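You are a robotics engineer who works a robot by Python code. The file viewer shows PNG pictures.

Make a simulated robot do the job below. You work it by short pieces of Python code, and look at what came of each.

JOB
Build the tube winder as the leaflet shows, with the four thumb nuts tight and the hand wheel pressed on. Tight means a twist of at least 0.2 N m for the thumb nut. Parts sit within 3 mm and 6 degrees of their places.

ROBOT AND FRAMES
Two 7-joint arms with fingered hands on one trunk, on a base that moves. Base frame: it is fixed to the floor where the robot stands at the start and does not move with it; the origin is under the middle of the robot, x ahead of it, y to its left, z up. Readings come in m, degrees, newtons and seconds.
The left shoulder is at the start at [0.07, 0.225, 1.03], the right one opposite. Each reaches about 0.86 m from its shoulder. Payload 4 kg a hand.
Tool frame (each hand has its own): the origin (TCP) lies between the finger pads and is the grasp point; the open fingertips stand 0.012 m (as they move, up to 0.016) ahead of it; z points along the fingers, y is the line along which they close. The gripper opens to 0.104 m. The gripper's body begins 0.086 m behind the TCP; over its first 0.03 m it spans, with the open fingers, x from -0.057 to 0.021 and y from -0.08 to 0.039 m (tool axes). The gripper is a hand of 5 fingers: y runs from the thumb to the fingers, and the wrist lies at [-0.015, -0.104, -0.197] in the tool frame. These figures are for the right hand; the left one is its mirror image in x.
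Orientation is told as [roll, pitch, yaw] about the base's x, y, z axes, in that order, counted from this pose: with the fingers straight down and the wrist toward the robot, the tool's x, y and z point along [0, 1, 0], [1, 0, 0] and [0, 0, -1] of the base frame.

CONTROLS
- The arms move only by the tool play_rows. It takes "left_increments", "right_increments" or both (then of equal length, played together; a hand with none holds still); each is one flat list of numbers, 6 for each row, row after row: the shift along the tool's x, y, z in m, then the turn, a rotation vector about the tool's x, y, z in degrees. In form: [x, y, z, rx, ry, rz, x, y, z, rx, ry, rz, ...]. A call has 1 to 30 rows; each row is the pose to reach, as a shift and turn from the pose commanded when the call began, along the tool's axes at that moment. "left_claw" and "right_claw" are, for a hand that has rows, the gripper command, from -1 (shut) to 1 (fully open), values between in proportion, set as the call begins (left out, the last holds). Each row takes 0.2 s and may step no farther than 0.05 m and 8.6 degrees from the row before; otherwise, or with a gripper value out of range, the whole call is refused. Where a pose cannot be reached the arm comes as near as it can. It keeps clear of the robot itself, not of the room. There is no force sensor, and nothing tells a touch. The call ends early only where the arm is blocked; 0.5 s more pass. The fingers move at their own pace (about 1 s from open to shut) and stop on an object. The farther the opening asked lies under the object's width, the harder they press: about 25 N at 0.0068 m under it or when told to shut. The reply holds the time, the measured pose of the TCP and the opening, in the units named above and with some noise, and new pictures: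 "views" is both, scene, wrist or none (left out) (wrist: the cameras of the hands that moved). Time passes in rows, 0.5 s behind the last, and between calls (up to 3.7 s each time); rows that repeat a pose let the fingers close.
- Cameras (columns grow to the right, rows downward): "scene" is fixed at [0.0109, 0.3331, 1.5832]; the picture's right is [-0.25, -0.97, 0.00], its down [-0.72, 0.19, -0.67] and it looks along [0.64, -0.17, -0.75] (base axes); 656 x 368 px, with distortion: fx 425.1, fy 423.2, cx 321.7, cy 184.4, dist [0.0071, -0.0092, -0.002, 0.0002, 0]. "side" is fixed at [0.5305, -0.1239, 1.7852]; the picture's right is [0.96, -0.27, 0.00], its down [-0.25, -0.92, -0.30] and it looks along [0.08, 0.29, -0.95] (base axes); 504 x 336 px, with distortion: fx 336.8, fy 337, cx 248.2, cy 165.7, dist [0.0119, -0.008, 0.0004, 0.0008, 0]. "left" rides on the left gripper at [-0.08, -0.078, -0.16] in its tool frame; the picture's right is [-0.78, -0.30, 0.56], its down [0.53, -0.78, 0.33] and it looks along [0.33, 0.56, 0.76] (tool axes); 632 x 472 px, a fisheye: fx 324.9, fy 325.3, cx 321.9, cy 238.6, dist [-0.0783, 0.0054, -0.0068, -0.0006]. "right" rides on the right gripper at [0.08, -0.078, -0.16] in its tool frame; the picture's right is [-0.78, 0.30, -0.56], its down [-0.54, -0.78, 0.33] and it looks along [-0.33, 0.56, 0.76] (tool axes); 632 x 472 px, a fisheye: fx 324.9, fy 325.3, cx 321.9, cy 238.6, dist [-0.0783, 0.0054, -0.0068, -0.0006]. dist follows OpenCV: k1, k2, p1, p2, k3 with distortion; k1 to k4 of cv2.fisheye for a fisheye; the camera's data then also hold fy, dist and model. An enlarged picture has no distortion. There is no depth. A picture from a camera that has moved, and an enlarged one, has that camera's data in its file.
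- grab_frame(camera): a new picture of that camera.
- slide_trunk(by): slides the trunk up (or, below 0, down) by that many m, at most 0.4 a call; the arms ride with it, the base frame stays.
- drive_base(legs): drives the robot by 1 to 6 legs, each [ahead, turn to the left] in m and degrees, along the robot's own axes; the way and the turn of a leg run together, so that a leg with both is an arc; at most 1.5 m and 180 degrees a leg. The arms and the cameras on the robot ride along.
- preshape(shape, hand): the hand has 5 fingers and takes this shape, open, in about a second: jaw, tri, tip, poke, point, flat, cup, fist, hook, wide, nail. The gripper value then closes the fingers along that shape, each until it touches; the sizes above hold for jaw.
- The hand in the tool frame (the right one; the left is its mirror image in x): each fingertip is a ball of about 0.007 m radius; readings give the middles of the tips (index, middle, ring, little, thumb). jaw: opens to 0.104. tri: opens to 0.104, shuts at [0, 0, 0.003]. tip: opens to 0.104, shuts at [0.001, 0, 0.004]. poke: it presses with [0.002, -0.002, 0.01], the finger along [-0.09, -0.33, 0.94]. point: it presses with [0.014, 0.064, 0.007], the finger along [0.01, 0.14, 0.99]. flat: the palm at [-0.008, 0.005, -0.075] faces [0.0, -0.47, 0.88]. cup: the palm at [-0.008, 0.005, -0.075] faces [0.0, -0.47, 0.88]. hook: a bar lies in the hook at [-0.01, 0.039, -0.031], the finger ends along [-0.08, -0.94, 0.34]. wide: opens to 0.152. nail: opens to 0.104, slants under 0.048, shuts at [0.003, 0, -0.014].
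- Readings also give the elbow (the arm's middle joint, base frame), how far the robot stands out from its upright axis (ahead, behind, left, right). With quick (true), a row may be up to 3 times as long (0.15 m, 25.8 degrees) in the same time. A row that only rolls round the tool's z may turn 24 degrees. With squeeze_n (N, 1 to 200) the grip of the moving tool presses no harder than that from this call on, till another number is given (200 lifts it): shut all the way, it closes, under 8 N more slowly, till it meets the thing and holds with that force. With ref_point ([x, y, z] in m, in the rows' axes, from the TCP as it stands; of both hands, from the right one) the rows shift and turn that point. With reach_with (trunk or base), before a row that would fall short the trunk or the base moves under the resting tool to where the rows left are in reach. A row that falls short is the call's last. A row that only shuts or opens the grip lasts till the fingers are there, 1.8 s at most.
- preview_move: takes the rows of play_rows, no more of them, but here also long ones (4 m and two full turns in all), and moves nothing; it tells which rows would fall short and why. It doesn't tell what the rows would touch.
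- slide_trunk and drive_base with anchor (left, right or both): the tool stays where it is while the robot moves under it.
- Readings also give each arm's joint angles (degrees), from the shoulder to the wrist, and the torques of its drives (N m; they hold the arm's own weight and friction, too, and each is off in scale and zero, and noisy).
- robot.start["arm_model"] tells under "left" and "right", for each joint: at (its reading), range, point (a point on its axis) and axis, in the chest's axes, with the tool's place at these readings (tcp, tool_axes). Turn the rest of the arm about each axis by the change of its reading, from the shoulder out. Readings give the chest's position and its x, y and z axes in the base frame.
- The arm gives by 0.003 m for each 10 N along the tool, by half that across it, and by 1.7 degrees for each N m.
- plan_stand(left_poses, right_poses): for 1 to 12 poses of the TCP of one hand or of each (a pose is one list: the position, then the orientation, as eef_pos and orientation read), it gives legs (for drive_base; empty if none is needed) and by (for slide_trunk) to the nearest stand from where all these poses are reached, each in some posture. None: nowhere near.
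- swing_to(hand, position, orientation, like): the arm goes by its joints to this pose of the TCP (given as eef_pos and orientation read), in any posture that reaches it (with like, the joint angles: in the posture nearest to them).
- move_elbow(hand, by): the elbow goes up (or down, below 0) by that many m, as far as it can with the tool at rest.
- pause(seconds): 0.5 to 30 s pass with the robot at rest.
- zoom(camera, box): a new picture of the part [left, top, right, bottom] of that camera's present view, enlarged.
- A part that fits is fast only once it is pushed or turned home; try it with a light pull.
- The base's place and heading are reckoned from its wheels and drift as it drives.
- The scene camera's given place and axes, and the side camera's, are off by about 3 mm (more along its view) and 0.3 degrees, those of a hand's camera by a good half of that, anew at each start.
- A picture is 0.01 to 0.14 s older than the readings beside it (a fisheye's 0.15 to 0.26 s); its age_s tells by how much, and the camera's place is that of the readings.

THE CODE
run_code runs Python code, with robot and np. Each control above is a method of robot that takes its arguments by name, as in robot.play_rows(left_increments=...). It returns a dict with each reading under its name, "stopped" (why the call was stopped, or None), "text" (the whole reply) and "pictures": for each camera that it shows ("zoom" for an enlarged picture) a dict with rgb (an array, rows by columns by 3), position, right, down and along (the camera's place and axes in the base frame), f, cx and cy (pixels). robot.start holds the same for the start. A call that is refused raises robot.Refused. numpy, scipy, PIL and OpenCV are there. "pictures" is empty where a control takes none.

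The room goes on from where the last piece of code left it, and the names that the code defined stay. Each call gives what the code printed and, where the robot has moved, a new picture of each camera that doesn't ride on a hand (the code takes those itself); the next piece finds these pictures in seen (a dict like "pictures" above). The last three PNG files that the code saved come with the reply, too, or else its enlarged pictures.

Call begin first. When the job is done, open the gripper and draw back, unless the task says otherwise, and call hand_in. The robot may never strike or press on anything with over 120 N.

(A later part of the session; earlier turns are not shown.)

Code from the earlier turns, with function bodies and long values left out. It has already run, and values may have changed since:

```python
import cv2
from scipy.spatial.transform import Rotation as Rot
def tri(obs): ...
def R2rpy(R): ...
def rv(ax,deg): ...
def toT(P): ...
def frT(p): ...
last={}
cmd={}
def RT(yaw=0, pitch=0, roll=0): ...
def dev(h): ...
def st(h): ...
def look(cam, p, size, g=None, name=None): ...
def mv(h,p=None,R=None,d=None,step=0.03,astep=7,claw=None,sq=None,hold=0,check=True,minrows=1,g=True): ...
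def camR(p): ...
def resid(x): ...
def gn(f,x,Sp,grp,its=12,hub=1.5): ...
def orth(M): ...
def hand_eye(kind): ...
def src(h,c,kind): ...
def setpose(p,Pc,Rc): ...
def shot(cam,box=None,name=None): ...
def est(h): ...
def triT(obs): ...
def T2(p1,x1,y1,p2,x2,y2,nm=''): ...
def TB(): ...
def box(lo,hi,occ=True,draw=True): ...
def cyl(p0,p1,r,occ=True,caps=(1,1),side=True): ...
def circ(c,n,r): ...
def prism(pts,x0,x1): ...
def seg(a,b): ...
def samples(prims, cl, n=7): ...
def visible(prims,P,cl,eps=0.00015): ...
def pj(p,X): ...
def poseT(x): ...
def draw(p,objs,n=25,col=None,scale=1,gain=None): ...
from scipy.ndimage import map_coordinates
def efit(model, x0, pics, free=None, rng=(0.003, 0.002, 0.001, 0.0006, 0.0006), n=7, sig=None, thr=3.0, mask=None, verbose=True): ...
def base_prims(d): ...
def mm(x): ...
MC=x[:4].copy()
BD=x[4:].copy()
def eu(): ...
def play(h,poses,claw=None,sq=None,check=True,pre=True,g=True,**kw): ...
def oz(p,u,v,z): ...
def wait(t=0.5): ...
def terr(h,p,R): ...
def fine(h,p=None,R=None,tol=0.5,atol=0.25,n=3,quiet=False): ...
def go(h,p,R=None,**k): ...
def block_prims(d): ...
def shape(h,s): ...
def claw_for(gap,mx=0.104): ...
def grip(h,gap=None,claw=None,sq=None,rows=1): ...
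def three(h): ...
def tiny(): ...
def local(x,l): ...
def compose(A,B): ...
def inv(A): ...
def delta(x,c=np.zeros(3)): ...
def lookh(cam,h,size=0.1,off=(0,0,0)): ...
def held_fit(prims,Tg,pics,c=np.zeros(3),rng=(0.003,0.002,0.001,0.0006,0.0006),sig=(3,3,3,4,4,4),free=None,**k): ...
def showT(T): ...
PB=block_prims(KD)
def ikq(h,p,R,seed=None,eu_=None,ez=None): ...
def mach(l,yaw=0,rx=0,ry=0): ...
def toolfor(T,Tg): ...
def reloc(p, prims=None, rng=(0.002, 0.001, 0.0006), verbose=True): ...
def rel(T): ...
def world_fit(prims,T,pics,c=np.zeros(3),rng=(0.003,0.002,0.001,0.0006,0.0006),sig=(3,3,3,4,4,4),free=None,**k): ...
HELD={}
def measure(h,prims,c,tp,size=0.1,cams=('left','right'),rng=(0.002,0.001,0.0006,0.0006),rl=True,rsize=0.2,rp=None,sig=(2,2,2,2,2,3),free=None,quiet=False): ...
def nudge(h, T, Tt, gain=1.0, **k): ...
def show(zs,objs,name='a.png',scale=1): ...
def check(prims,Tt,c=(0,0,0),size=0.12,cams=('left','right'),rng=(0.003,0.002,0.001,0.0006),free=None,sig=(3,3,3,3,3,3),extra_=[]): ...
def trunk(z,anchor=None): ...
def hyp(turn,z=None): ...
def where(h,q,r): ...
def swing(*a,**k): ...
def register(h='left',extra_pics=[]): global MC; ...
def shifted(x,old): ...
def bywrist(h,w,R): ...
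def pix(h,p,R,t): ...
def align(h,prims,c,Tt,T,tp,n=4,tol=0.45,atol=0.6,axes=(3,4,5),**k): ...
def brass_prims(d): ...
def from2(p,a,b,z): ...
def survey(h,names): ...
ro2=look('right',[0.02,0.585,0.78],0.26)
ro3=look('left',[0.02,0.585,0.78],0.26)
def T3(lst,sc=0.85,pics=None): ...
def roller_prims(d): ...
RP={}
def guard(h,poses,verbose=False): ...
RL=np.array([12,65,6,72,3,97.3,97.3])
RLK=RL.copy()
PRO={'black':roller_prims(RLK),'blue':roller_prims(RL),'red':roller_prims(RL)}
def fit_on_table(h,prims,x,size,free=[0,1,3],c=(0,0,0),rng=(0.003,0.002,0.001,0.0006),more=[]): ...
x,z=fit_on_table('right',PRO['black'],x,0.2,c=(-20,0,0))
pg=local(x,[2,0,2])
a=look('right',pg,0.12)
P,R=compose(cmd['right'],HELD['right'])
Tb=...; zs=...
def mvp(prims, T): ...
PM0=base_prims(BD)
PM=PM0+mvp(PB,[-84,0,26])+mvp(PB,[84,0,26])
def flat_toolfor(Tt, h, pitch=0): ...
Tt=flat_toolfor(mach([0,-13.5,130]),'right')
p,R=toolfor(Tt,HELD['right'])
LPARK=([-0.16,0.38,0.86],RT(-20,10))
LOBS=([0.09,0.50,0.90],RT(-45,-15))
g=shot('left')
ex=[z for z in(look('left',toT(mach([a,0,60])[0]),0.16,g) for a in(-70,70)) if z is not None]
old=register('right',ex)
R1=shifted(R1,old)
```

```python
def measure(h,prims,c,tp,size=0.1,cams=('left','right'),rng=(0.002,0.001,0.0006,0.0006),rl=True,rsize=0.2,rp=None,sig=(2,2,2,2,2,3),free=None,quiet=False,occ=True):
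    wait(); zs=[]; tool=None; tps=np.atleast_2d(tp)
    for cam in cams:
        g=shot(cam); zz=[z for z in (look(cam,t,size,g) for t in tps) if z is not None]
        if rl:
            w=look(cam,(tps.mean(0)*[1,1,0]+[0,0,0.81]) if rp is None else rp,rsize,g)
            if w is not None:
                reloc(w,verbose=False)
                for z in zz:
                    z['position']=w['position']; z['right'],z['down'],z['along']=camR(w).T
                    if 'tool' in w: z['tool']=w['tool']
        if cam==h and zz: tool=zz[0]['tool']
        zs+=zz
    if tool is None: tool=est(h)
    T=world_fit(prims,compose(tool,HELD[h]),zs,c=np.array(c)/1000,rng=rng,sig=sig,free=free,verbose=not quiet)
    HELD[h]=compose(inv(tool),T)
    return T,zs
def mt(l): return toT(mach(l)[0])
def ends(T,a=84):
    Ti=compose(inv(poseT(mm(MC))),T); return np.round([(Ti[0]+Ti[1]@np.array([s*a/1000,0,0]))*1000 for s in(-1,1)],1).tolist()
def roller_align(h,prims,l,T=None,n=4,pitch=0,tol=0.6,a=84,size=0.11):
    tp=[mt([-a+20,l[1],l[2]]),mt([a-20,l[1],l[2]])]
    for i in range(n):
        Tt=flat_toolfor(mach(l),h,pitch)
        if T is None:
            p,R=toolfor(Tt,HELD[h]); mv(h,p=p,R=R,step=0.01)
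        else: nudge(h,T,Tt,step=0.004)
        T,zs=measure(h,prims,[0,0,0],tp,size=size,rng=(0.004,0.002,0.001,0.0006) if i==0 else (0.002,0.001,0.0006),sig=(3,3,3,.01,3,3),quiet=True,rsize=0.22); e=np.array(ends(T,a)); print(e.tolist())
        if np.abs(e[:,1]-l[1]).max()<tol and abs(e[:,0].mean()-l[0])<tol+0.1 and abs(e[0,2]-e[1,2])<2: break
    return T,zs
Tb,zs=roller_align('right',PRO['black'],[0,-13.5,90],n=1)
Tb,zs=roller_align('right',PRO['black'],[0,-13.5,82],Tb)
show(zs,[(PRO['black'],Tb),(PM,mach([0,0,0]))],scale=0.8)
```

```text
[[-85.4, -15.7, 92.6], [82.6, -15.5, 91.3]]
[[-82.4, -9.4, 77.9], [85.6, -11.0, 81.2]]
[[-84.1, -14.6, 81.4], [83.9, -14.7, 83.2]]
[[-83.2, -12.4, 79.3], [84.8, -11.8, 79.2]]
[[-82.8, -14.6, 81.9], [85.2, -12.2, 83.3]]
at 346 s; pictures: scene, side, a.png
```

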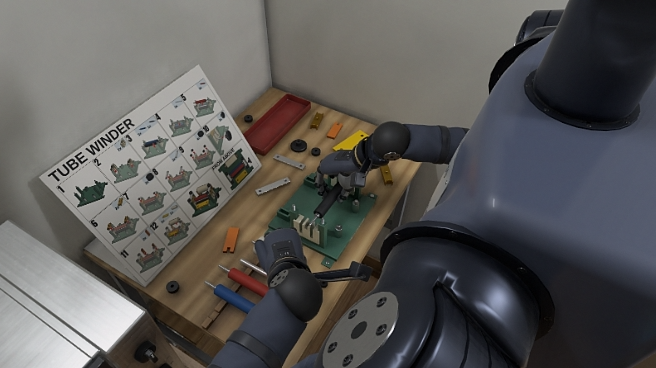

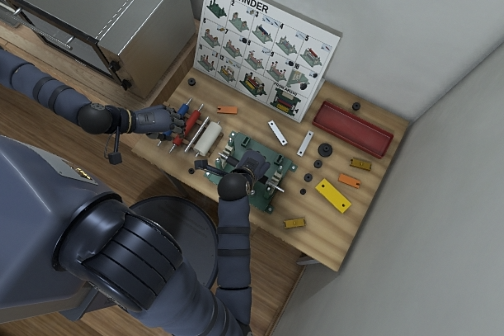

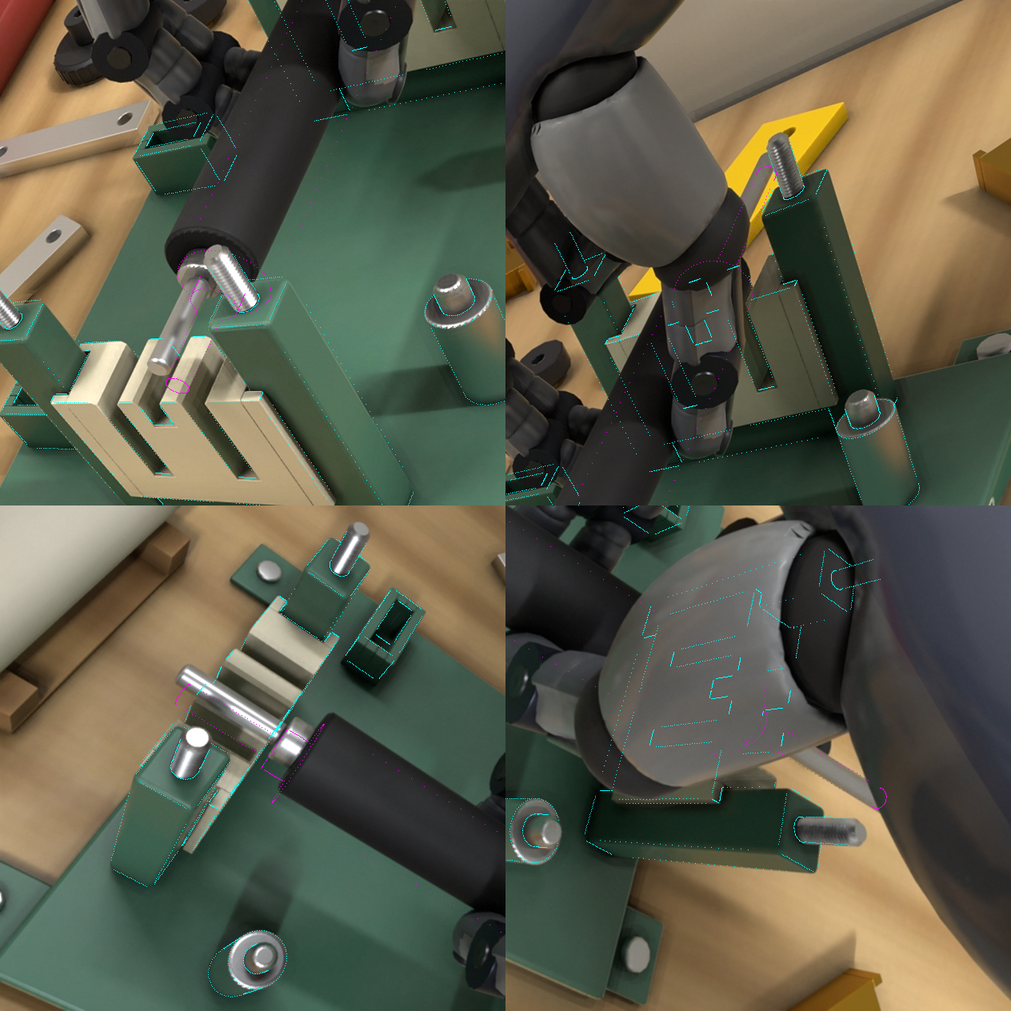

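```python
def longcyl(x0,x1,r,k,caps=(1,1)):
    xs=np.linspace(x0,x1,k+1); return [cyl([xs[i],0,0],[xs[i+1],0,0],r,caps=(caps[0] and i==0,caps[1] and i==k-1)) for i in range(k)]
def roller_prims(d):
    r,hl,rc,lc,rs,l0,l1=np.array(d)/1000
    return longcyl(-hl,hl,r,8,(0,0))+[circ([-hl,0,0],[1,0,0],r-.0004),circ([hl,0,0],[1,0,0],r-.0004),cyl([-lc,0,0],[-hl,0,0],rc,caps=(1,0)),cyl([lc,0,0],[hl,0,0],rc,caps=(1,0))]+longcyl(-l0,-lc,rs,2,(1,0))+longcyl(lc,l1,rs,2 if l1<0.1 else 4,(0,1))
PRO={'black':roller_prims(RLK),'blue':roller_prims(RL),'red':roller_prims(RL)}
def pk(zs,lst,sc,cols=2):
    ob=[]
    for x,y in lst:
        i,j=int(x/sc//632),int(y/sc//632); ob.append((zs[j*cols+i],x/sc-632*i,y/sc-632*j))
    X,e=tri(ob); T=inv(mach([0,0,0])); print('pick',np.round((T[0]+T[1]@X)*1000,1),e); return X
A=pk(zs,[(158,366),(184,674)],0.8); B=pk(zs,[(772,152),(878,801)],0.8)
def axisT(A,B,l0,Rold):
    d=(B-A)/np.linalg.norm(B-A); ax=np.cross(Rold[:,0],d); R=Rot.from_rotvec(ax).as_matrix()@Rold; return A+d*l0/1000,orth(R)
T=axisT(A,B,97.3,Tb[1]); print(ends(T))
Tb=world_fit(PRO['black'],T,zs,rng=(0.002,0.001,0.0006),sig=(3,3,3,.01,3,3),thr=2); print(ends(Tb))
HELD['right']=compose(inv(zs[2]['tool']),Tb); print(HELD['right'][0]*1000,last['right_fingertips'],last['right_finger_gap'])
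show(zs,[(PRO['black'],Tb)],scale=0.8)
```

```text
pick [-97.1 -14.6  90.9] [0.1, 0.1]
pick [110.7 -19.9  96.1] [1.7, 1.7]
[[-83.9, -15.0, 91.3], [84.0, -19.2, 95.4]]
fit [ 0.1   2.69 -3.73 -0.    1.67  1.31] n 411 inl 0.89
[[-83.7, -14.2, 90.0], [84.3, -14.6, 89.2]]
[ 1.0697 -0.0814 -2.7126] [[0.0094, 0.0157, 0.0037], [-0.0095, 0.0148, 0.0039], [-0.0266, -0.0053, -0.0652], [-0.0367, -0.0053, -0.0711], [0.0003, -0.0167, 0.0023]] 0.0193
at 346 s; pictures: a.png
```

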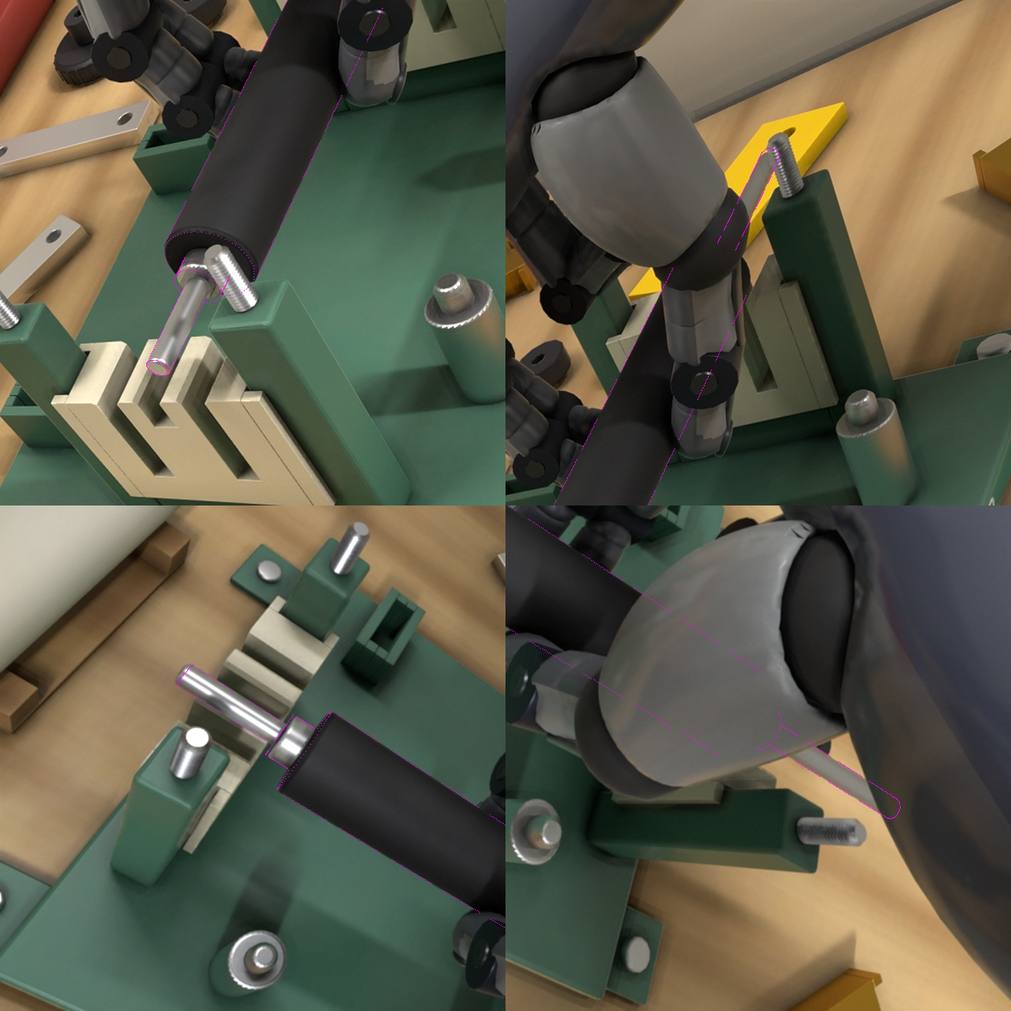

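```python
FITQ={}
def efit(model,x0,pics,free=None,rng=(0.003,0.002,0.001,0.0006,0.0006),n=7,sig=None,thr=2.5,mask=None,verbose=True):
    x=np.array(x0,float); xs=x.copy(); free=list(range(len(x))) if free is None else free
    sig=np.ones(len(x))*3 if sig is None else np.array(sig,float)
    def pts(x,p):
        prims,(P,R)=model(x,p); cl=R.T@(p['position']-P); X,Tn=samples(prims,cl,n); return prims,cl,X,X@R.T+P,Tn@R.T
    for p in pics:
        if 'sm' not in p: p['sm']=cv2.GaussianBlur(np.sqrt(p['rgb'].astype(np.float32))*16,(0,0),1.0)
    r=np.zeros(0)
    for rg in rng:
        data=[]
        for p in pics:
            im=p['sm']; prims,cl,Xl,X,Tn=pts(x,p); q=pj(p,X); t=pj(p,X+Tn*1e-4)-q; tl=np.linalg.norm(t,axis=1); t/=tl[:,None]+1e-12; nr=np.stack([-t[:,1],t[:,0]],1)
            mpp=np.median((X-p['position'])@p['along'])/p['f']; W=int(max(3,rg/mpp)); H_,W_=im.shape[:2]
            ok=visible(prims,Xl,cl)&(q[:,0]>W+3)&(q[:,1]>W+3)&(q[:,0]<W_-W-3)&(q[:,1]<H_-W-3)&(tl>0.25e-4/mpp)
            if mask is not None: ok&=mask(p,X,q)
            idx=np.where(ok)[0]
            if len(idx)==0: continue
            s=np.arange(-W-1,W+2); prof=0
            for o in(-3,0,3):
                pp=q[idx,None]+nr[idx,None]*s[None,:,None]+t[idx,None]*o
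                prof=prof+np.stack([map_coordinates(im[...,c],[pp[...,1],pp[...,0]],order=1) for c in range(3)],-1)/3
            gm=np.linalg.norm(prof[:,2:]-prof[:,:-2],axis=2)/2
            pk_=np.zeros_like(gm); pk_[:,1:-1]=np.where((gm[:,1:-1]>=gm[:,2:])&(gm[:,1:-1]>gm[:,:-2]),gm[:,1:-1],0)
            sc=np.minimum(pk_,20)*np.exp(-0.5*(s[1:-1]/W)**2); j=np.clip(sc.argmax(1),1,gm.shape[1]-2); ar=np.arange(len(idx))
            g0,g1,g2=gm[ar,j-1],gm[ar,j],gm[ar,j+1]; off=s[1:-1][j]+np.clip((g0-g2)/(2*(g0-2*g1+g2)-1e-9),-.5,.5)
            k=pk_[ar,j]>thr; data.append((p,idx[k],q[idx[k]]+nr[idx[k]]*off[k,None],nr[idx[k]],mpp))
        if not data: break
        def f(y):
            xx=x.copy(); xx[free]=y
            return np.concatenate([((pj(p,pts(xx,p)[3][i])-tg)*nr).sum(1)*mpp*1000 if len(i) else np.zeros(0) for p,i,tg,nr,mpp in data])
        y=x[free].copy(); r=f(y); J=np.stack([(f(y+0.01*e)-r)/0.01 for e in np.eye(len(y))],1); dy=np.zeros(len(y)); c=max(rg*1000/4,0.2)
        for it in range(12):
            w=1/(1+((r+J@dy)/c)**2)/0.5**2; Pm=np.diag(1/sig[free]**2)
            dy=-np.linalg.solve((J.T*w)@J+Pm,(J.T*w)@r+Pm@(y-xs[free]))
        x[free]=y+dy; r=r+J@dy
    FITQ['n']=int((np.abs(r)<0.25).sum()); FITQ['f']=round(float((np.abs(r)<0.3).mean()),2) if len(r) else 0
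    if verbose: print('fit',np.round(x,2),'n',len(r),'inl',FITQ['f'])
    return x
def world_fit(prims,T,pics,c=np.zeros(3),rng=(0.003,0.002,0.001,0.0006,0.0006),sig=(3,3,3,4,4,4),free=None,verbose=True,good=0.75,tries=8,**k):
    best=None; rs=np.random.RandomState(0); fr=np.zeros(6); fr[list(range(6)) if free is None else free]=1
    for i in range(tries):
        x0=np.zeros(6) if i<2 else rs.randn(6)*np.array(sig)*[1,1,1,.5,.5,.5]*fr
        x=efit(lambda x,p:(prims,compose(T,delta(x,c))),x0,pics,rng=rng if i==0 else (0.007,0.005,0.003,0.002,0.001,0.0006),sig=sig,free=free,verbose=False,**k)
        if best is None or FITQ['n']>best[0]*1.05: best=(FITQ['n'],FITQ['f'],x)
        if best[1]>=good: break
    FITQ['n'],FITQ['f'],x=best
    if verbose or best[1]<good: print('fit',np.round(x,2),'inl',best[:2])
    return compose(T,delta(x,c))
Tb,zs=roller_align('right',PRO['black'],[0,-13.5,80],Tb,tol=0.7); print(FITQ)
show([zs[0],zs[2]],[(PRO['black'],Tb)],scale=0.7)
```

```text
[[-84.4, -12.6, 79.6], [83.6, -14.9, 80.5]]
[[-82.6, -13.6, 80.3], [85.4, -12.5, 78.6]]
[[-84.0, -14.0, 80.2], [84.0, -14.7, 80.6]]
[[-84.6, -13.0, 80.1], [83.4, -12.9, 80.4]]
{'n': 361, 'f': 0.89}
at 350 s; pictures: scene, side, a.png
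```

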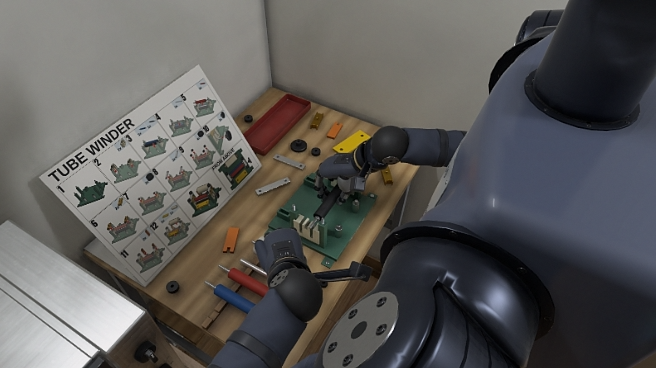

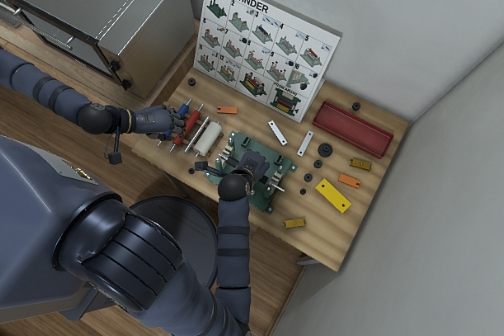

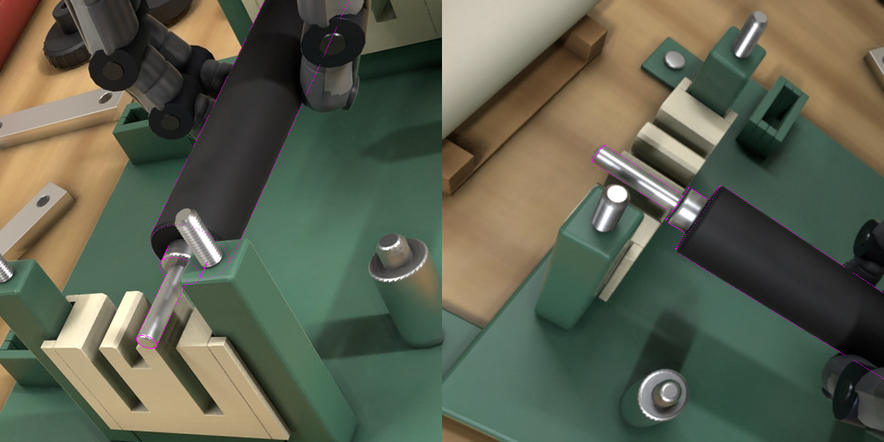

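```python
def roller_down(h,prims,l,z0,zlist,a=84):
    z=z0
    for zn in zlist:
        mv(h,d=[0,0,(zn-z)/1000],step=0.002 if z>70 else 0.004); z=zn
        tp=[mt([-a+20,l,zn]),mt([a-20,l,zn])]
        T,zs=measure(h,prims,[0,0,0],tp,size=0.11,rng=(0.003,0.002,0.001,0.0006),sig=(3,3,3,.01,3,3),quiet=True,rsize=0.22); e=np.array(ends(T,a)); print(zn,e.tolist(),FITQ,np.round(dev(h)[0],1))
        if np.abs(e[:,2]-zn).max()>3.5: print('stuck?'); break
        z=e[:,2].mean()
    return T,zs
Tb,zs=roller_down('right',PRO['black'],-13.5,80.2,[71,58,44])
show([zs[0],zs[2]],[(PRO['black'],Tb)],scale=0.7)
```

```text
71 [[-85.3, -12.7, 68.5], [82.7, -12.7, 70.3]] {'n': 305, 'f': 0.87} [ 0.8 -0.2 -1.9]
58 [[-85.5, -12.4, 57.9], [82.5, -12.4, 58.1]] {'n': 269, 'f': 0.89} [ 0.5  0.3 -2. ]
44 [[-85.5, -13.3, 44.9], [82.5, -10.4, 43.4]] {'n': 215, 'f': 0.84} [ 1.4  1.2 -1.6]
at 355 s; pictures: scene, side, a.png
```

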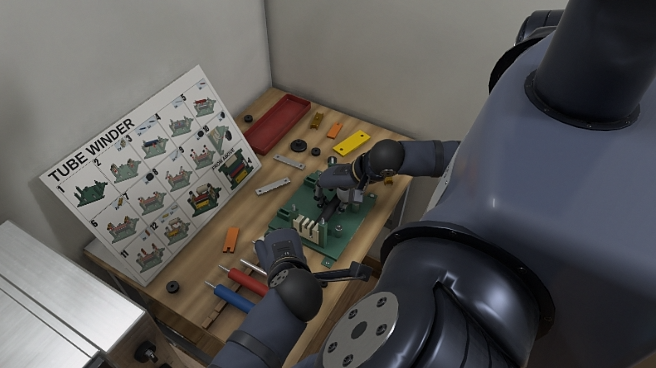

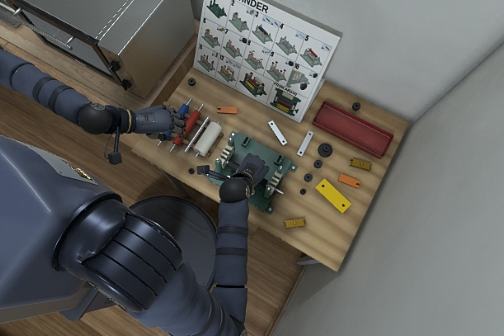

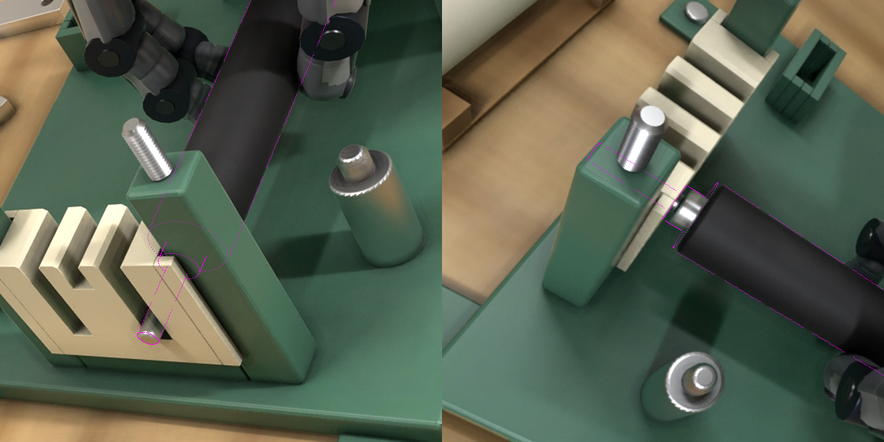

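```python
mv('right',d=[0.001,0,-0.0015]); grip('right',0.036); mv('right',d=[0,0,0.11],step=0.02); wait()
T,zs=check(PRO['black'],mach([0,-13.5,42.6]),size=0.25,sig=(3,3,3,.01,2,2)); print(ends(T))
mv('left',p=[-0.05,0.48,0.92],R=RT(-30,0)); mv('left',p=LPARK[0],R=LPARK[1])
def pick_roller(n,gap=0.033,off=2,dz=2):
    x=RP[n].copy(); x[2]=783.6
    grip('right',gap)
    mv('right',p=local(x,[0,0,140]),R=RT(90),step=0.03); mv('right',p=local(x,[0,0,75])); fine('right',n=1)
    zl=look('left',local(x,[0,0,0]),0.2)
    x,z=fit_on_table('right',PRO[n],x,0.2,c=(-20,0,0),more=[zl],free=[0,1,2,3]); RP[n]=x
    pg=local(x,[off,0,dz]); Rg=RT(x[3])
    go('right',pg+[-0.0012,0,0.025],Rg,step=0.015)
    mv('right',d=[0,0,-0.025],step=0.006); wait(); print(st('right')); a=look('right',pg,0.12)
    mv('right',p=pg); grip('right',0.016,sq=25,rows=3)
    mv('right',d=[0,0,0.03],step=0.006); wait()
    HELD['right']=compose(inv(a['tool']),poseT(mm(x)))
    P,R=compose(cmd['right'],HELD['right'])
    T,zs=measure('right',PRO[n],[0,0,0],toT(P)+[0,-0.03,0],size=0.17,rl=False,rng=(0.004,0.003,0.002,0.001,0.0006),sig=(3,3,3,.01,4,4)); print(showT(T),HELD['right'][0]*1000,last['right_finger_gap'])
    return T,zs
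Tb,zs=pick_roller('blue',off=0)
show(zs,[(PRO['blue'],Tb)],name='b.png',scale=0.6)
```

```text
gap 0.0355 [[0.0095, 0.025, 0.0038], [-0.0088, 0.0252, 0.0036], [-0.0253, -0.0069, -0.0554], [-0.0356, -0.0079, -0.0629], [0.0007, -0.0256, 0.003]]
fit [-0.23  0.38 -0.81 -0.    0.48  0.3 ] inl (154, 0.45)
at [ -0.23 -13.12  41.79   0.     0.48   0.3 ]
[[-84.2, -13.6, 42.5], [83.8, -12.7, 41.1]]
gap 0.0332 [[0.009, 0.0227, 0.004], [-0.0085, 0.023, 0.0041], [-0.0252, -0.0065, -0.055], [-0.0355, -0.0083, -0.0617], [-0.0004, -0.024, 0.0031]]
fine r [0.0175 0.5698 0.8586] [ 0.1  0.2 -1.3] [-0.11 -0.26  0.14]
fit [ 17.88 569.44 784.01  89.94] n 386 inl 0.79
fine r [0.0167 0.5694 0.811 ] [-1.   0.3 -0.2] [ 0.12 -0.12 -0.04]
r T=[0.0163 0.5689 0.7884] o=[-0.1  0.1 89.9] dev=[-0.4 -0.6  2.4] [ 0.1 -0.1 -0. ] gap=0.0333 q=[27.7, 9.6, -58.0, 80.0, 53.7, -60.2, -45.9] elb=[0.36 0.38 1.01]
gap 0.0186 [[0.0085, 0.0155, 0.0029], [-0.0081, 0.0163, 0.0039], [-0.025, -0.0062, -0.0602], [-0.0359, -0.0075, -0.0676], [-0.0001, -0.0169, 0.0018]]
fit [-0.52 -0.2  -0.14  0.    0.54 -0.81] inl (246, 0.73)
(array([ 20.8, 569.3, 812.1]), array([-0.09,  0.56, 89.13])) [-0.3174 -2.4575  4.6406] 0.0172
at 383 s; pictures: scene, side, a.png, b.png
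```

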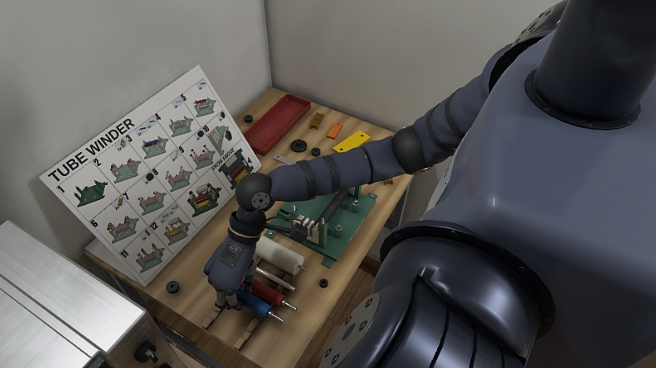

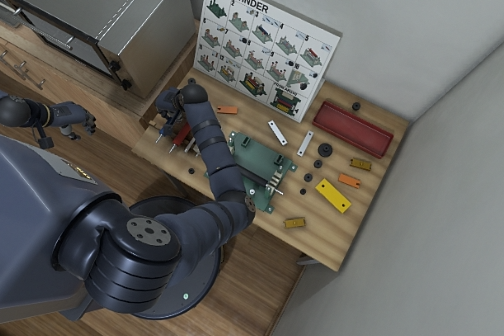

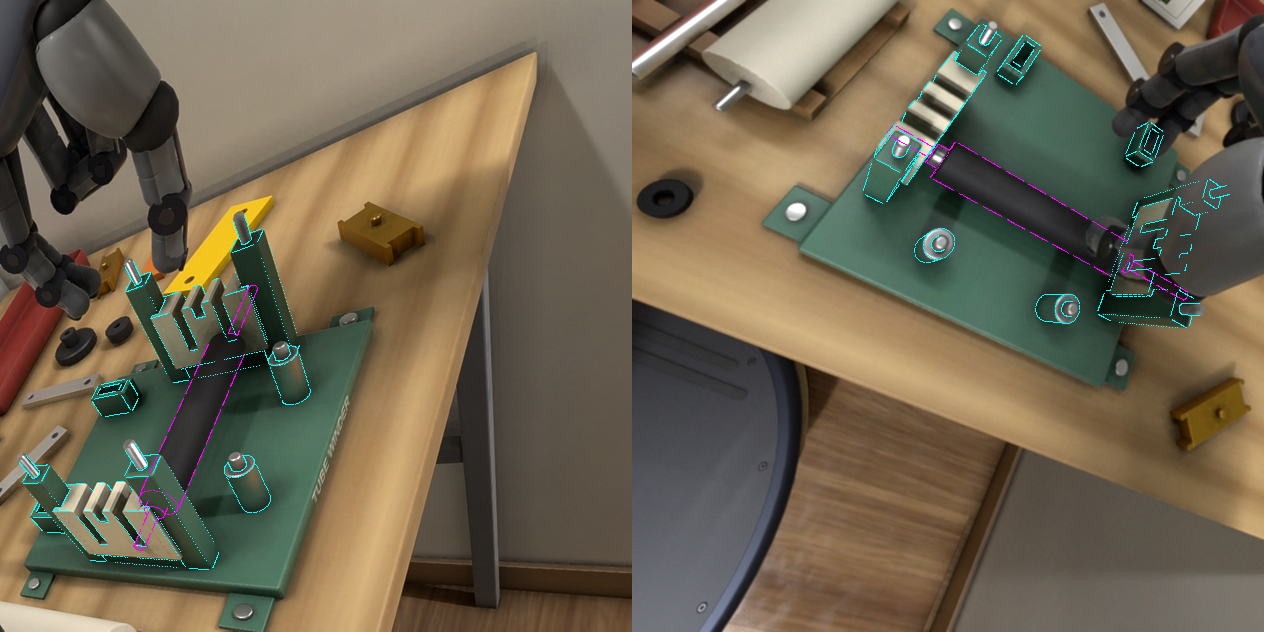

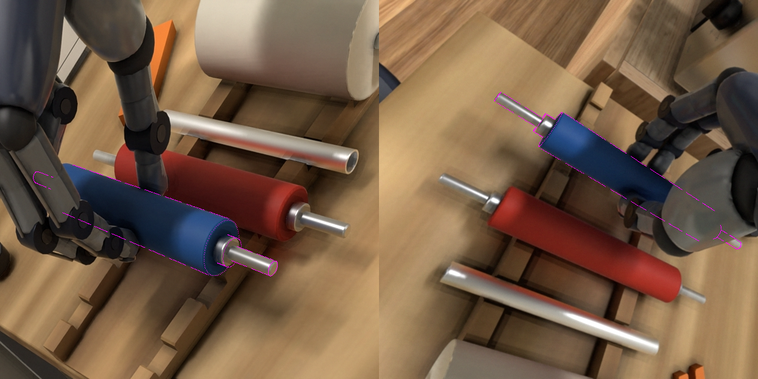

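```python
x=RP['blue']; Tt=(poseT(mm(x))[0],poseT(mm(x))[1])
D=toT(Tt[0]-Tb[0]); mv('right',d=[D[0],D[1],D[2]+0.006],step=0.006); mv('right',d=[0,0,-0.006],step=0.003)
grip('right',0.031)
pg=local(x,[0,0,-2]); mv('right',p=pg+[-0.0005,0,0],step=0.003); wait(); print(st('right')); a=look('right',pg,0.12)
grip('right',0.016,sq=25,rows=3)
mv('right',d=[0,0,0.03],step=0.006); wait()
HELD['right']=compose(inv(a['tool']),poseT(mm(x)))
P,R=compose(cmd['right'],HELD['right'])
Tb,zs=measure('right',PRO['blue'],[0,0,0],toT(P)+[0,-0.03,0],size=0.17,rl=False,rng=(0.004,0.003,0.002,0.001,0.0006),sig=(3,3,3,.01,4,4)); print(showT(Tb),HELD['right'][0]*1000,last['right_finger_gap'])
show(zs,[(PRO['blue'],Tb)],scale=0.6)
```

```text
gap 0.0294 [[0.0089, 0.0218, 0.0033], [-0.0087, 0.0229, 0.0042], [-0.0244, -0.0074, -0.0568], [-0.0353, -0.0088, -0.0629], [0.0005, -0.0228, 0.0021]]
r T=[0.0155 0.5681 0.7809] o=[-0.1  0.1 89.9] dev=[-1.9 -1.3 -1.1] [ 0.1 -0.1 -0. ] gap=0.0294 q=[27.5, 9.4, -58.2, 78.8, 53.8, -59.4, -46.7] elb=[0.35 0.38 1.01]
gap 0.0186 [[0.0084, 0.015, 0.0038], [-0.0094, 0.0146, 0.0037], [-0.0249, -0.0069, -0.0631], [-0.037, -0.0073, -0.0694], [0.0005, -0.0161, 0.0015]]
fit [ 0.27  0.56  2.2  -0.    1.92  0.44] inl (231, 0.68)
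(array([ 18.8, 570.2, 816.2]), array([ 0.02,  1.97, 90.39])) [-1.6142 -1.5897 -4.5658] 0.0183
at 393 s; pictures: scene, side, a.png
```

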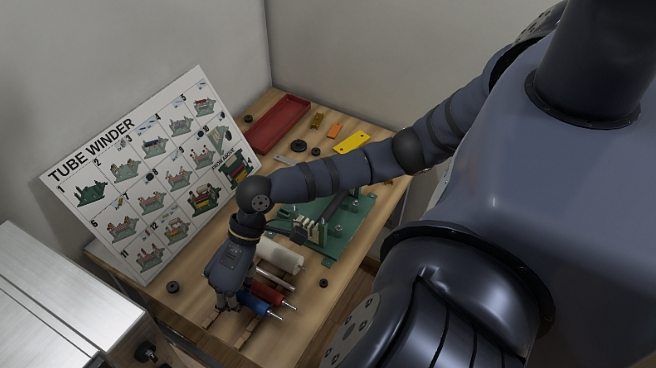

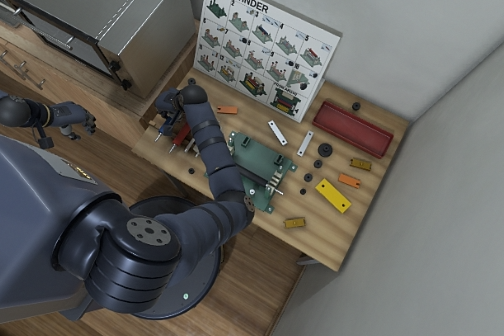

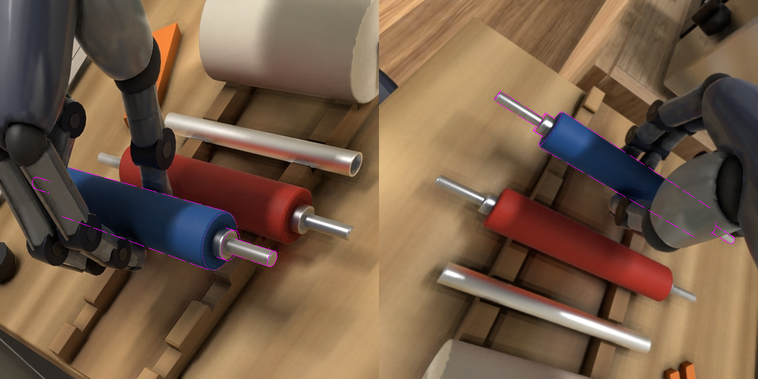

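```python
def lobs():
    mv('left',p=[-0.05,0.48,0.92],R=RT(-30,0)); mv('left',p=LOBS[0],R=LOBS[1])
def lpark():
    mv('left',p=[-0.05,0.48,0.92],R=RT(-30,0)); mv('left',p=LPARK[0],R=LPARK[1])
PM=PM+mvp(PRO['black'],[0,-13.5,42.6])
mv('right',d=[0,0,0.115],step=0.02)
Tt=flat_toolfor(mach([0,13.5,130]),'right',0); p,R=toolfor(Tt,HELD['right'])
mv('right',p=[p[0],p[1],0.93],R=R,step=0.02,astep=5)
Tt=flat_toolfor(mach([0,13.5,130]),'right',28); p,R=toolfor(Tt,HELD['right']); mv('right',p=p,R=R,step=0.02,astep=5); print(st('right'))
lobs()
Tb,zs=roller_align('right',PRO['blue'],[0,13.5,92],n=1,pitch=28)
Tb,zs=roller_align('right',PRO['blue'],[0,13.5,81],Tb,pitch=28,tol=0.7); print(FITQ,HELD['right'][0]*1000)
show([zs[0],zs[2]],[(PRO['blue'],Tb)],scale=0.7)
```

```text
r T=[0.3098 0.5545 0.8859] o=[-2.4 28.2 -0.7] dev=[-0.2 -2.2  0.7] [-0.1 -0.1 -0. ] gap=0.0164 q=[12.7, 28.6, -24.4, 113.4, 26.8, -103.9, 29.9] elb=[0.47 0.3  1.02]
[[-84.4, 14.8, 92.4], [83.5, 9.6, 88.7]]
[[-83.1, 17.2, 86.6], [84.7, 11.7, 80.8]]
[[-83.3, 12.4, 79.9], [84.7, 14.1, 81.1]]
[[-83.3, 16.8, 83.5], [84.6, 12.7, 78.7]]
[[-83.6, 13.8, 86.1], [84.1, 11.8, 76.2]]
{'n': 352, 'f': 0.92} [-3.4741 -0.6333 -6.0405]
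at 413 s; pictures: scene, side, a.png
```

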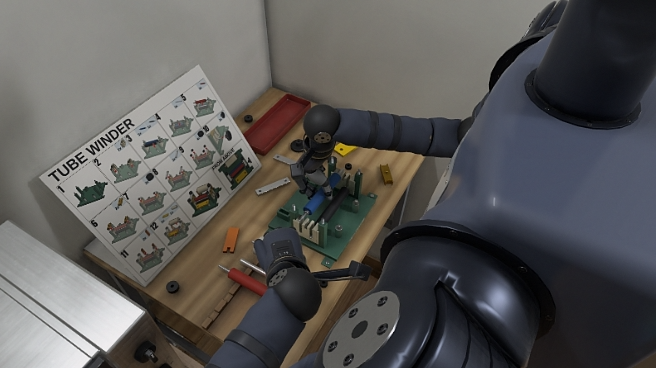

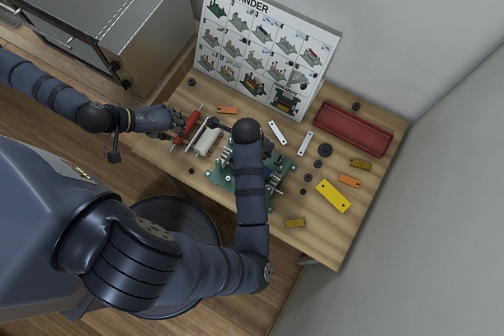

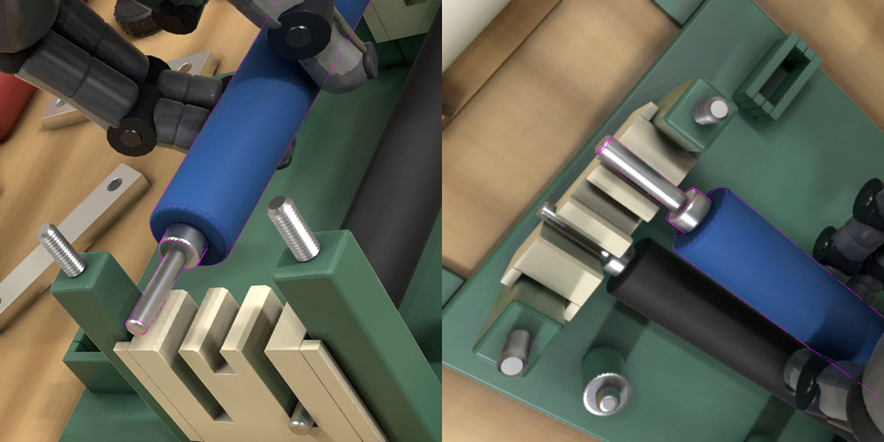

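```python
print(st('right'),last['right_fingertips'])
def roller_slide(h,T,l,dz,a=84):
    e=np.array(ends(T,a)); yaw=-np.degrees((e[1,1]-e[0,1])/(2*a))
    P,R=cmd[h]; Rz=rv([0,0,1],yaw); P=T[0]+Rz@(P-T[0])+frT([(l[0]-e[:,0].mean())/1000,(l[1]-e[:,1].mean())/1000,dz/1000])
    mv(h,p=toT(P),R=Rz@R,step=0.002)
def rmeas(h,prims,l,a=84,size=0.11):
    T,zs=measure(h,prims,[0,0,0],[mt([-a+20,l[1],l[2]]),mt([a-20,l[1],l[2]])],size=size,rng=(0.004,0.002,0.001,0.0006),sig=(3,3,3,.01,3,3),quiet=True,rsize=0.22); print(ends(T,a),FITQ); return T,zs
roller_slide('right',Tb,[0,13.5],-3); Tb,zs=rmeas('right',PRO['blue'],[0,13.5,78])
roller_slide('right',Tb,[0,13.5],-3); Tb,zs=rmeas('right',PRO['blue'],[0,13.5,75])
show([zs[0],zs[2]],[(PRO['blue'],Tb)],scale=0.7)
```

```text
r T=[0.3088 0.5557 0.836 ] o=[-7.2 27.5  1.2] dev=[ 0.1 -0.2  0.8] [ 0.3  0.1 -0.4] gap=0.0149 q=[11.3, 28.0, -30.1, 107.7, 20.2, -96.5, 27.2] elb=[0.46 0.29 1.01] [[0.009, 0.013, 0.0042], [-0.0089, 0.0161, 0.0034], [-0.0244, -0.0074, -0.0566], [-0.0368, -0.0076, -0.0633], [0.0002, -0.0175, 0.0026]]
[[-84.0, 13.2, 83.4], [83.8, 13.8, 74.8]] {'n': 327, 'f': 0.84}
[[-83.6, 13.7, 79.4], [84.1, 14.0, 70.1]] {'n': 327, 'f': 0.89}
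at 415 s; pictures: scene, side, a.png
```

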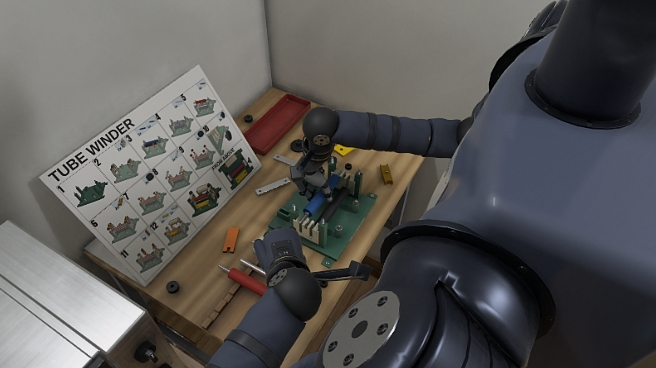

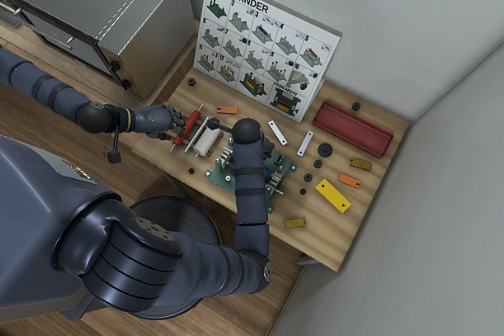

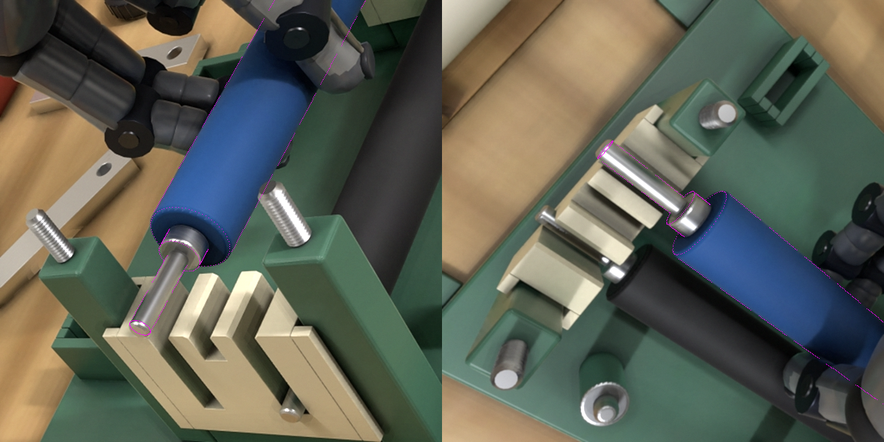

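```python
roller_slide('right',Tb,[0,13.5],-8); Tb,zs=rmeas('right',PRO['blue'],[0,13.5,67])
if np.array(ends(Tb))[:,2].max()<74:
    roller_slide('right',Tb,[0,13.5],61-np.array(ends(Tb))[:,2].mean()); Tb,zs=rmeas('right',PRO['blue'],[0,13.5,60])
show([zs[0],zs[2]],[(PRO['blue'],Tb)],scale=0.7)
```

```text
[[-84.4, 13.2, 73.9], [83.1, 12.7, 60.8]] {'n': 298, 'f': 0.81}
[[-83.2, 13.7, 67.6], [84.5, 12.9, 56.8]] {'n': 307, 'f': 0.86}
at 419 s; pictures: scene, side, a.png
```

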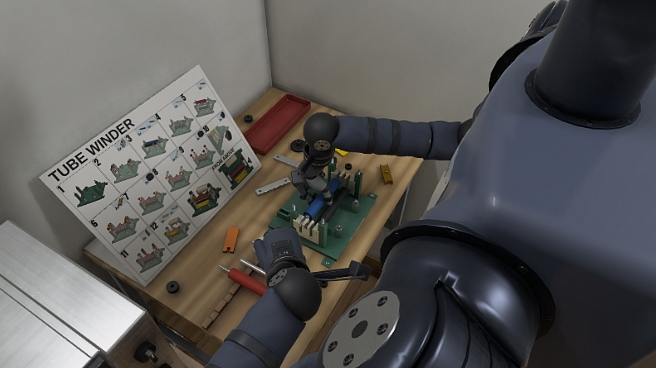

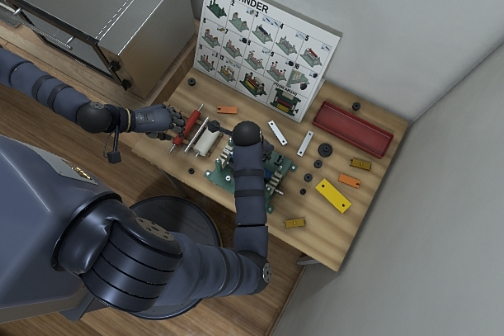

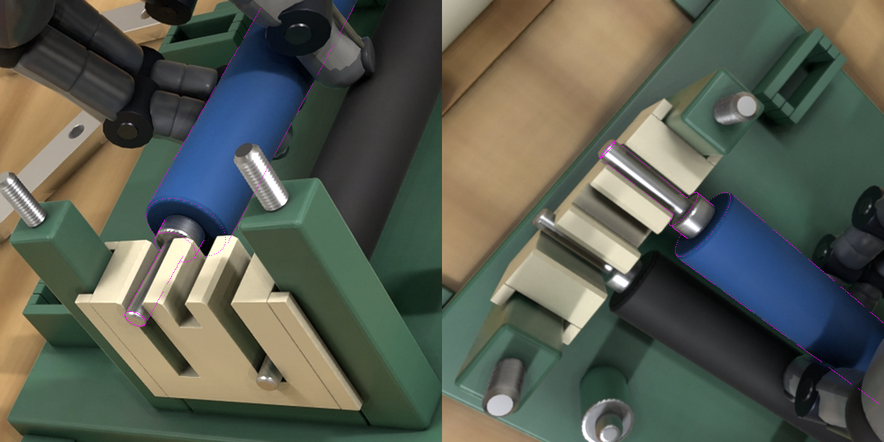

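```python
grip('right',0.046); mv('right',d=[0,0.003,0.11],step=0.015); mv('right',R=RT(0,10)); wait()
T,zs=check(PRO['blue'],mach([0,13.5,42.6]),size=0.2,sig=(3,3,3,.01,2,2),c=(-30,0,0)); print(ends(T))
```

```text
gap 0.0469 [[0.0082, 0.0311, 0.0046], [-0.0082, 0.031, 0.0039], [-0.0247, -0.0068, -0.0561], [-0.0359, -0.0079, -0.0616], [0.0002, -0.031, 0.0022]]
fit [-1.02  0.02 -1.19  0.    0.06  0.13] inl (207, 0.69)
at [-1.02 13.59 41.38  0.    0.06  0.13]
[[-85.0, 13.4, 41.5], [83.0, 13.8, 41.3]]
at 424 s; pictures: scene, side, a.png
```

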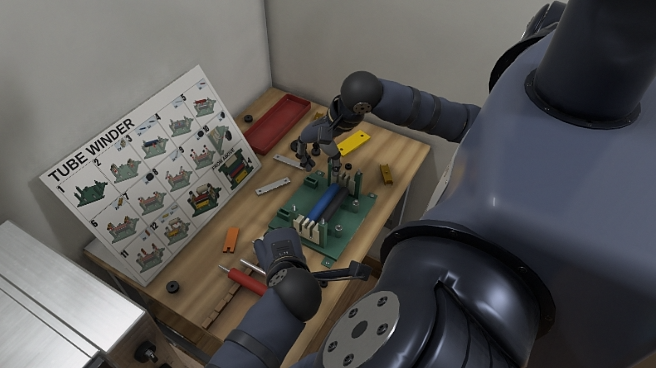

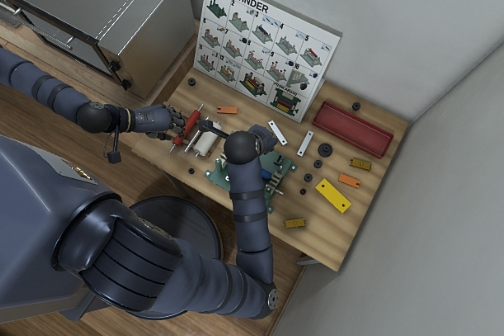

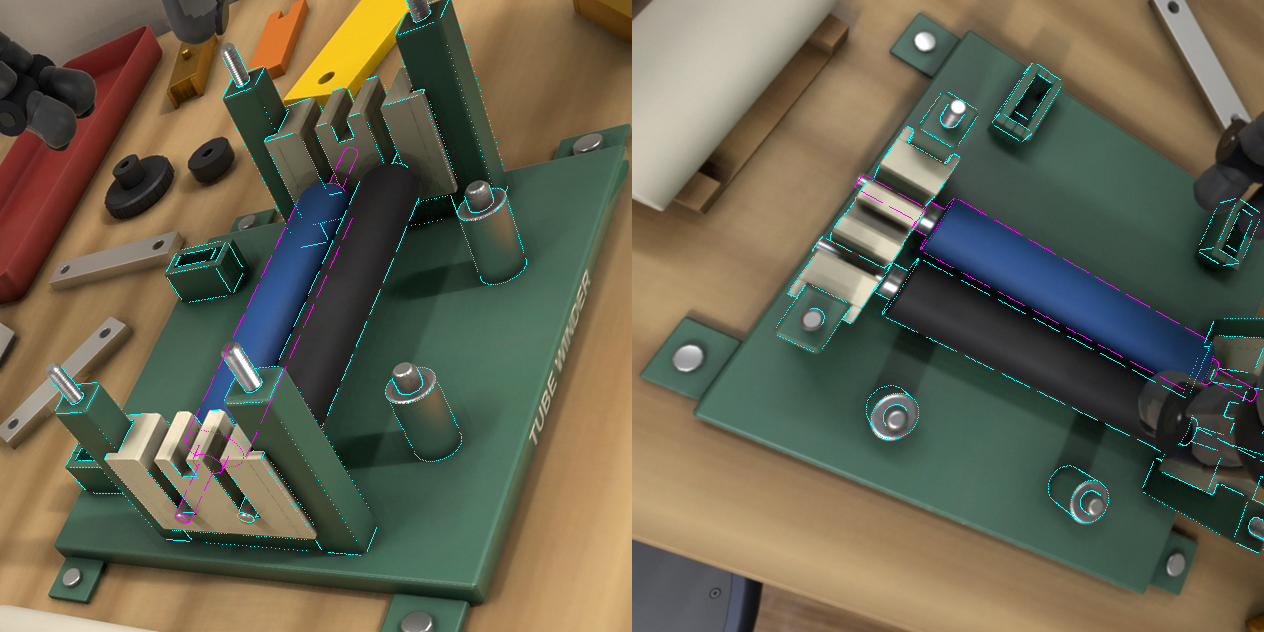

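```python
PM=PM+mvp(PRO['blue'],[-0.5,13.5,42.3])
lpark()
Tb,zs=pick_roller('red',gap=0.032,off=0,dz=-1.5)
x=RP['red'].copy(); x[0]=RP['blue'][0]; Tt=poseT(mm(x))
D=toT(Tt[0]-Tb[0]); print(D); mv('right',d=[D[0],D[1],0],step=0.015); wait()
mv('right',d=[0,0,D[2]+0.008],step=0.008); mv('right',d=[0,0,-0.008],step=0.002); print(st('right'))
grip('right',0.036); mv('right',d=[0,0,0.07],step=0.015); RP['red']=x
mv('right',p=[0.09,0.571,0.86]); wait()
zr=look('right',[0.09,0.565,0.78],0.2); zl=look('left',[0.09,0.565,0.78],0.2)
def tube_prims(d): r,hl=np.array(d)/1000; return longcyl(-hl,hl,r,8)
def roll_prims(d):
    r,hl,rs,l=np.array(d)/1000; return longcyl(-hl,hl,r,6)+longcyl(-l,-hl,rs,2,(1,0))+longcyl(hl,l,rs,2,(0,1))
xt=efit(lambda x,p:(tube_prims(x[4:]),poseT(mm(x[:4]))),[100.6,571,775,90,5,70],[zr,zl,ro2],rng=(0.002,0.001,0.0006))
xw=efit(lambda x,p:(roll_prims(x[4:]),poseT(mm(x[:4]))),[144.6,570,797,90,22,50,3,69],[zr,zl,ro2,ro3],rng=(0.004,0.003,0.002,0.001,0.0006))
RP['red']=efit(lambda x,p:(PRO['red'],poseT(mm(x))),x,[zr,zl])
show([zr,zl],[(tube_prims(xt[4:]),poseT(mm(xt[:4]))),(roll_prims(xw[4:]),poseT(mm(xw[:4]))),(PRO['red'],poseT(mm(RP['red'])))])
```

```text
gap 0.0291 [[0.0096, 0.0231, 0.0041], [-0.0081, 0.0225, 0.0044], [-0.0248, -0.0072, -0.0547], [-0.0357, -0.0083, -0.0624], [0.0, -0.0236, 0.0033]]
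fine r [0.0624 0.5696 0.8586] [ 0.2 -0.9 -0.3] [-0.39  0.18 -0.06]
fit [ 62.62 568.84 784.03  90.02] n 409 inl 0.74
fine r [0.0614 0.5688 0.8075] [-1.1 -0.5 -0.8] [-0.04  0.15  0.3 ]
r T=[0.0607 0.5686 0.7804] o=[ 0.  -0.2 90.3] dev=[-0.7 -0.2 -2.1] [-0.   0.2  0.3] gap=0.0298 q=[25.2, 14.7, -54.4, 82.7, 56.8, -61.3, -51.2] elb=[0.38 0.37 1.01]
gap 0.0175 [[0.0096, 0.0151, 0.0046], [-0.0099, 0.0162, 0.0041], [-0.0246, -0.0059, -0.0648], [-0.0354, -0.0071, -0.0694], [0.0005, -0.0158, 0.0038]]
fit [ 1.52  1.91  0.21 -0.    1.5   0.28] inl (195, 0.67)
(array([ 61.9, 571.2, 814.3]), array([ 0.05,  1.54, 90.25])) [-2.2539 -0.6055 -3.6042] 0.0174
[-0.044  -0.0024 -0.0303]
r T=[0.0175 0.5642 0.7809] o=[ 0.  -0.2 90.3] dev=[-1.1 -2.3 -1.3] [-0.   0.2  0.3] gap=0.0181 q=[26.3, 9.1, -56.6, 79.2, 53.4, -60.4, -48.1] elb=[0.35 0.38 1.01]
gap 0.0349 [[0.0091, 0.0255, 0.0039], [-0.0089, 0.0255, 0.0039], [-0.024, -0.0072, -0.0565], [-0.0365, -0.008, -0.0618], [-0.0006, -0.0255, 0.003]]
fit [100.47 569.56 776.44  90.     5.    69.4 ] n 340 inl 0.79
fit [144.69 568.64 798.79  90.05  21.48  50.8    1.05  68.37] n 505 inl 0.59
fit [ 17.77 567.29 784.25  90.02] n 352 inl 0.74
at 457 s; pictures: scene, side, a.png
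```

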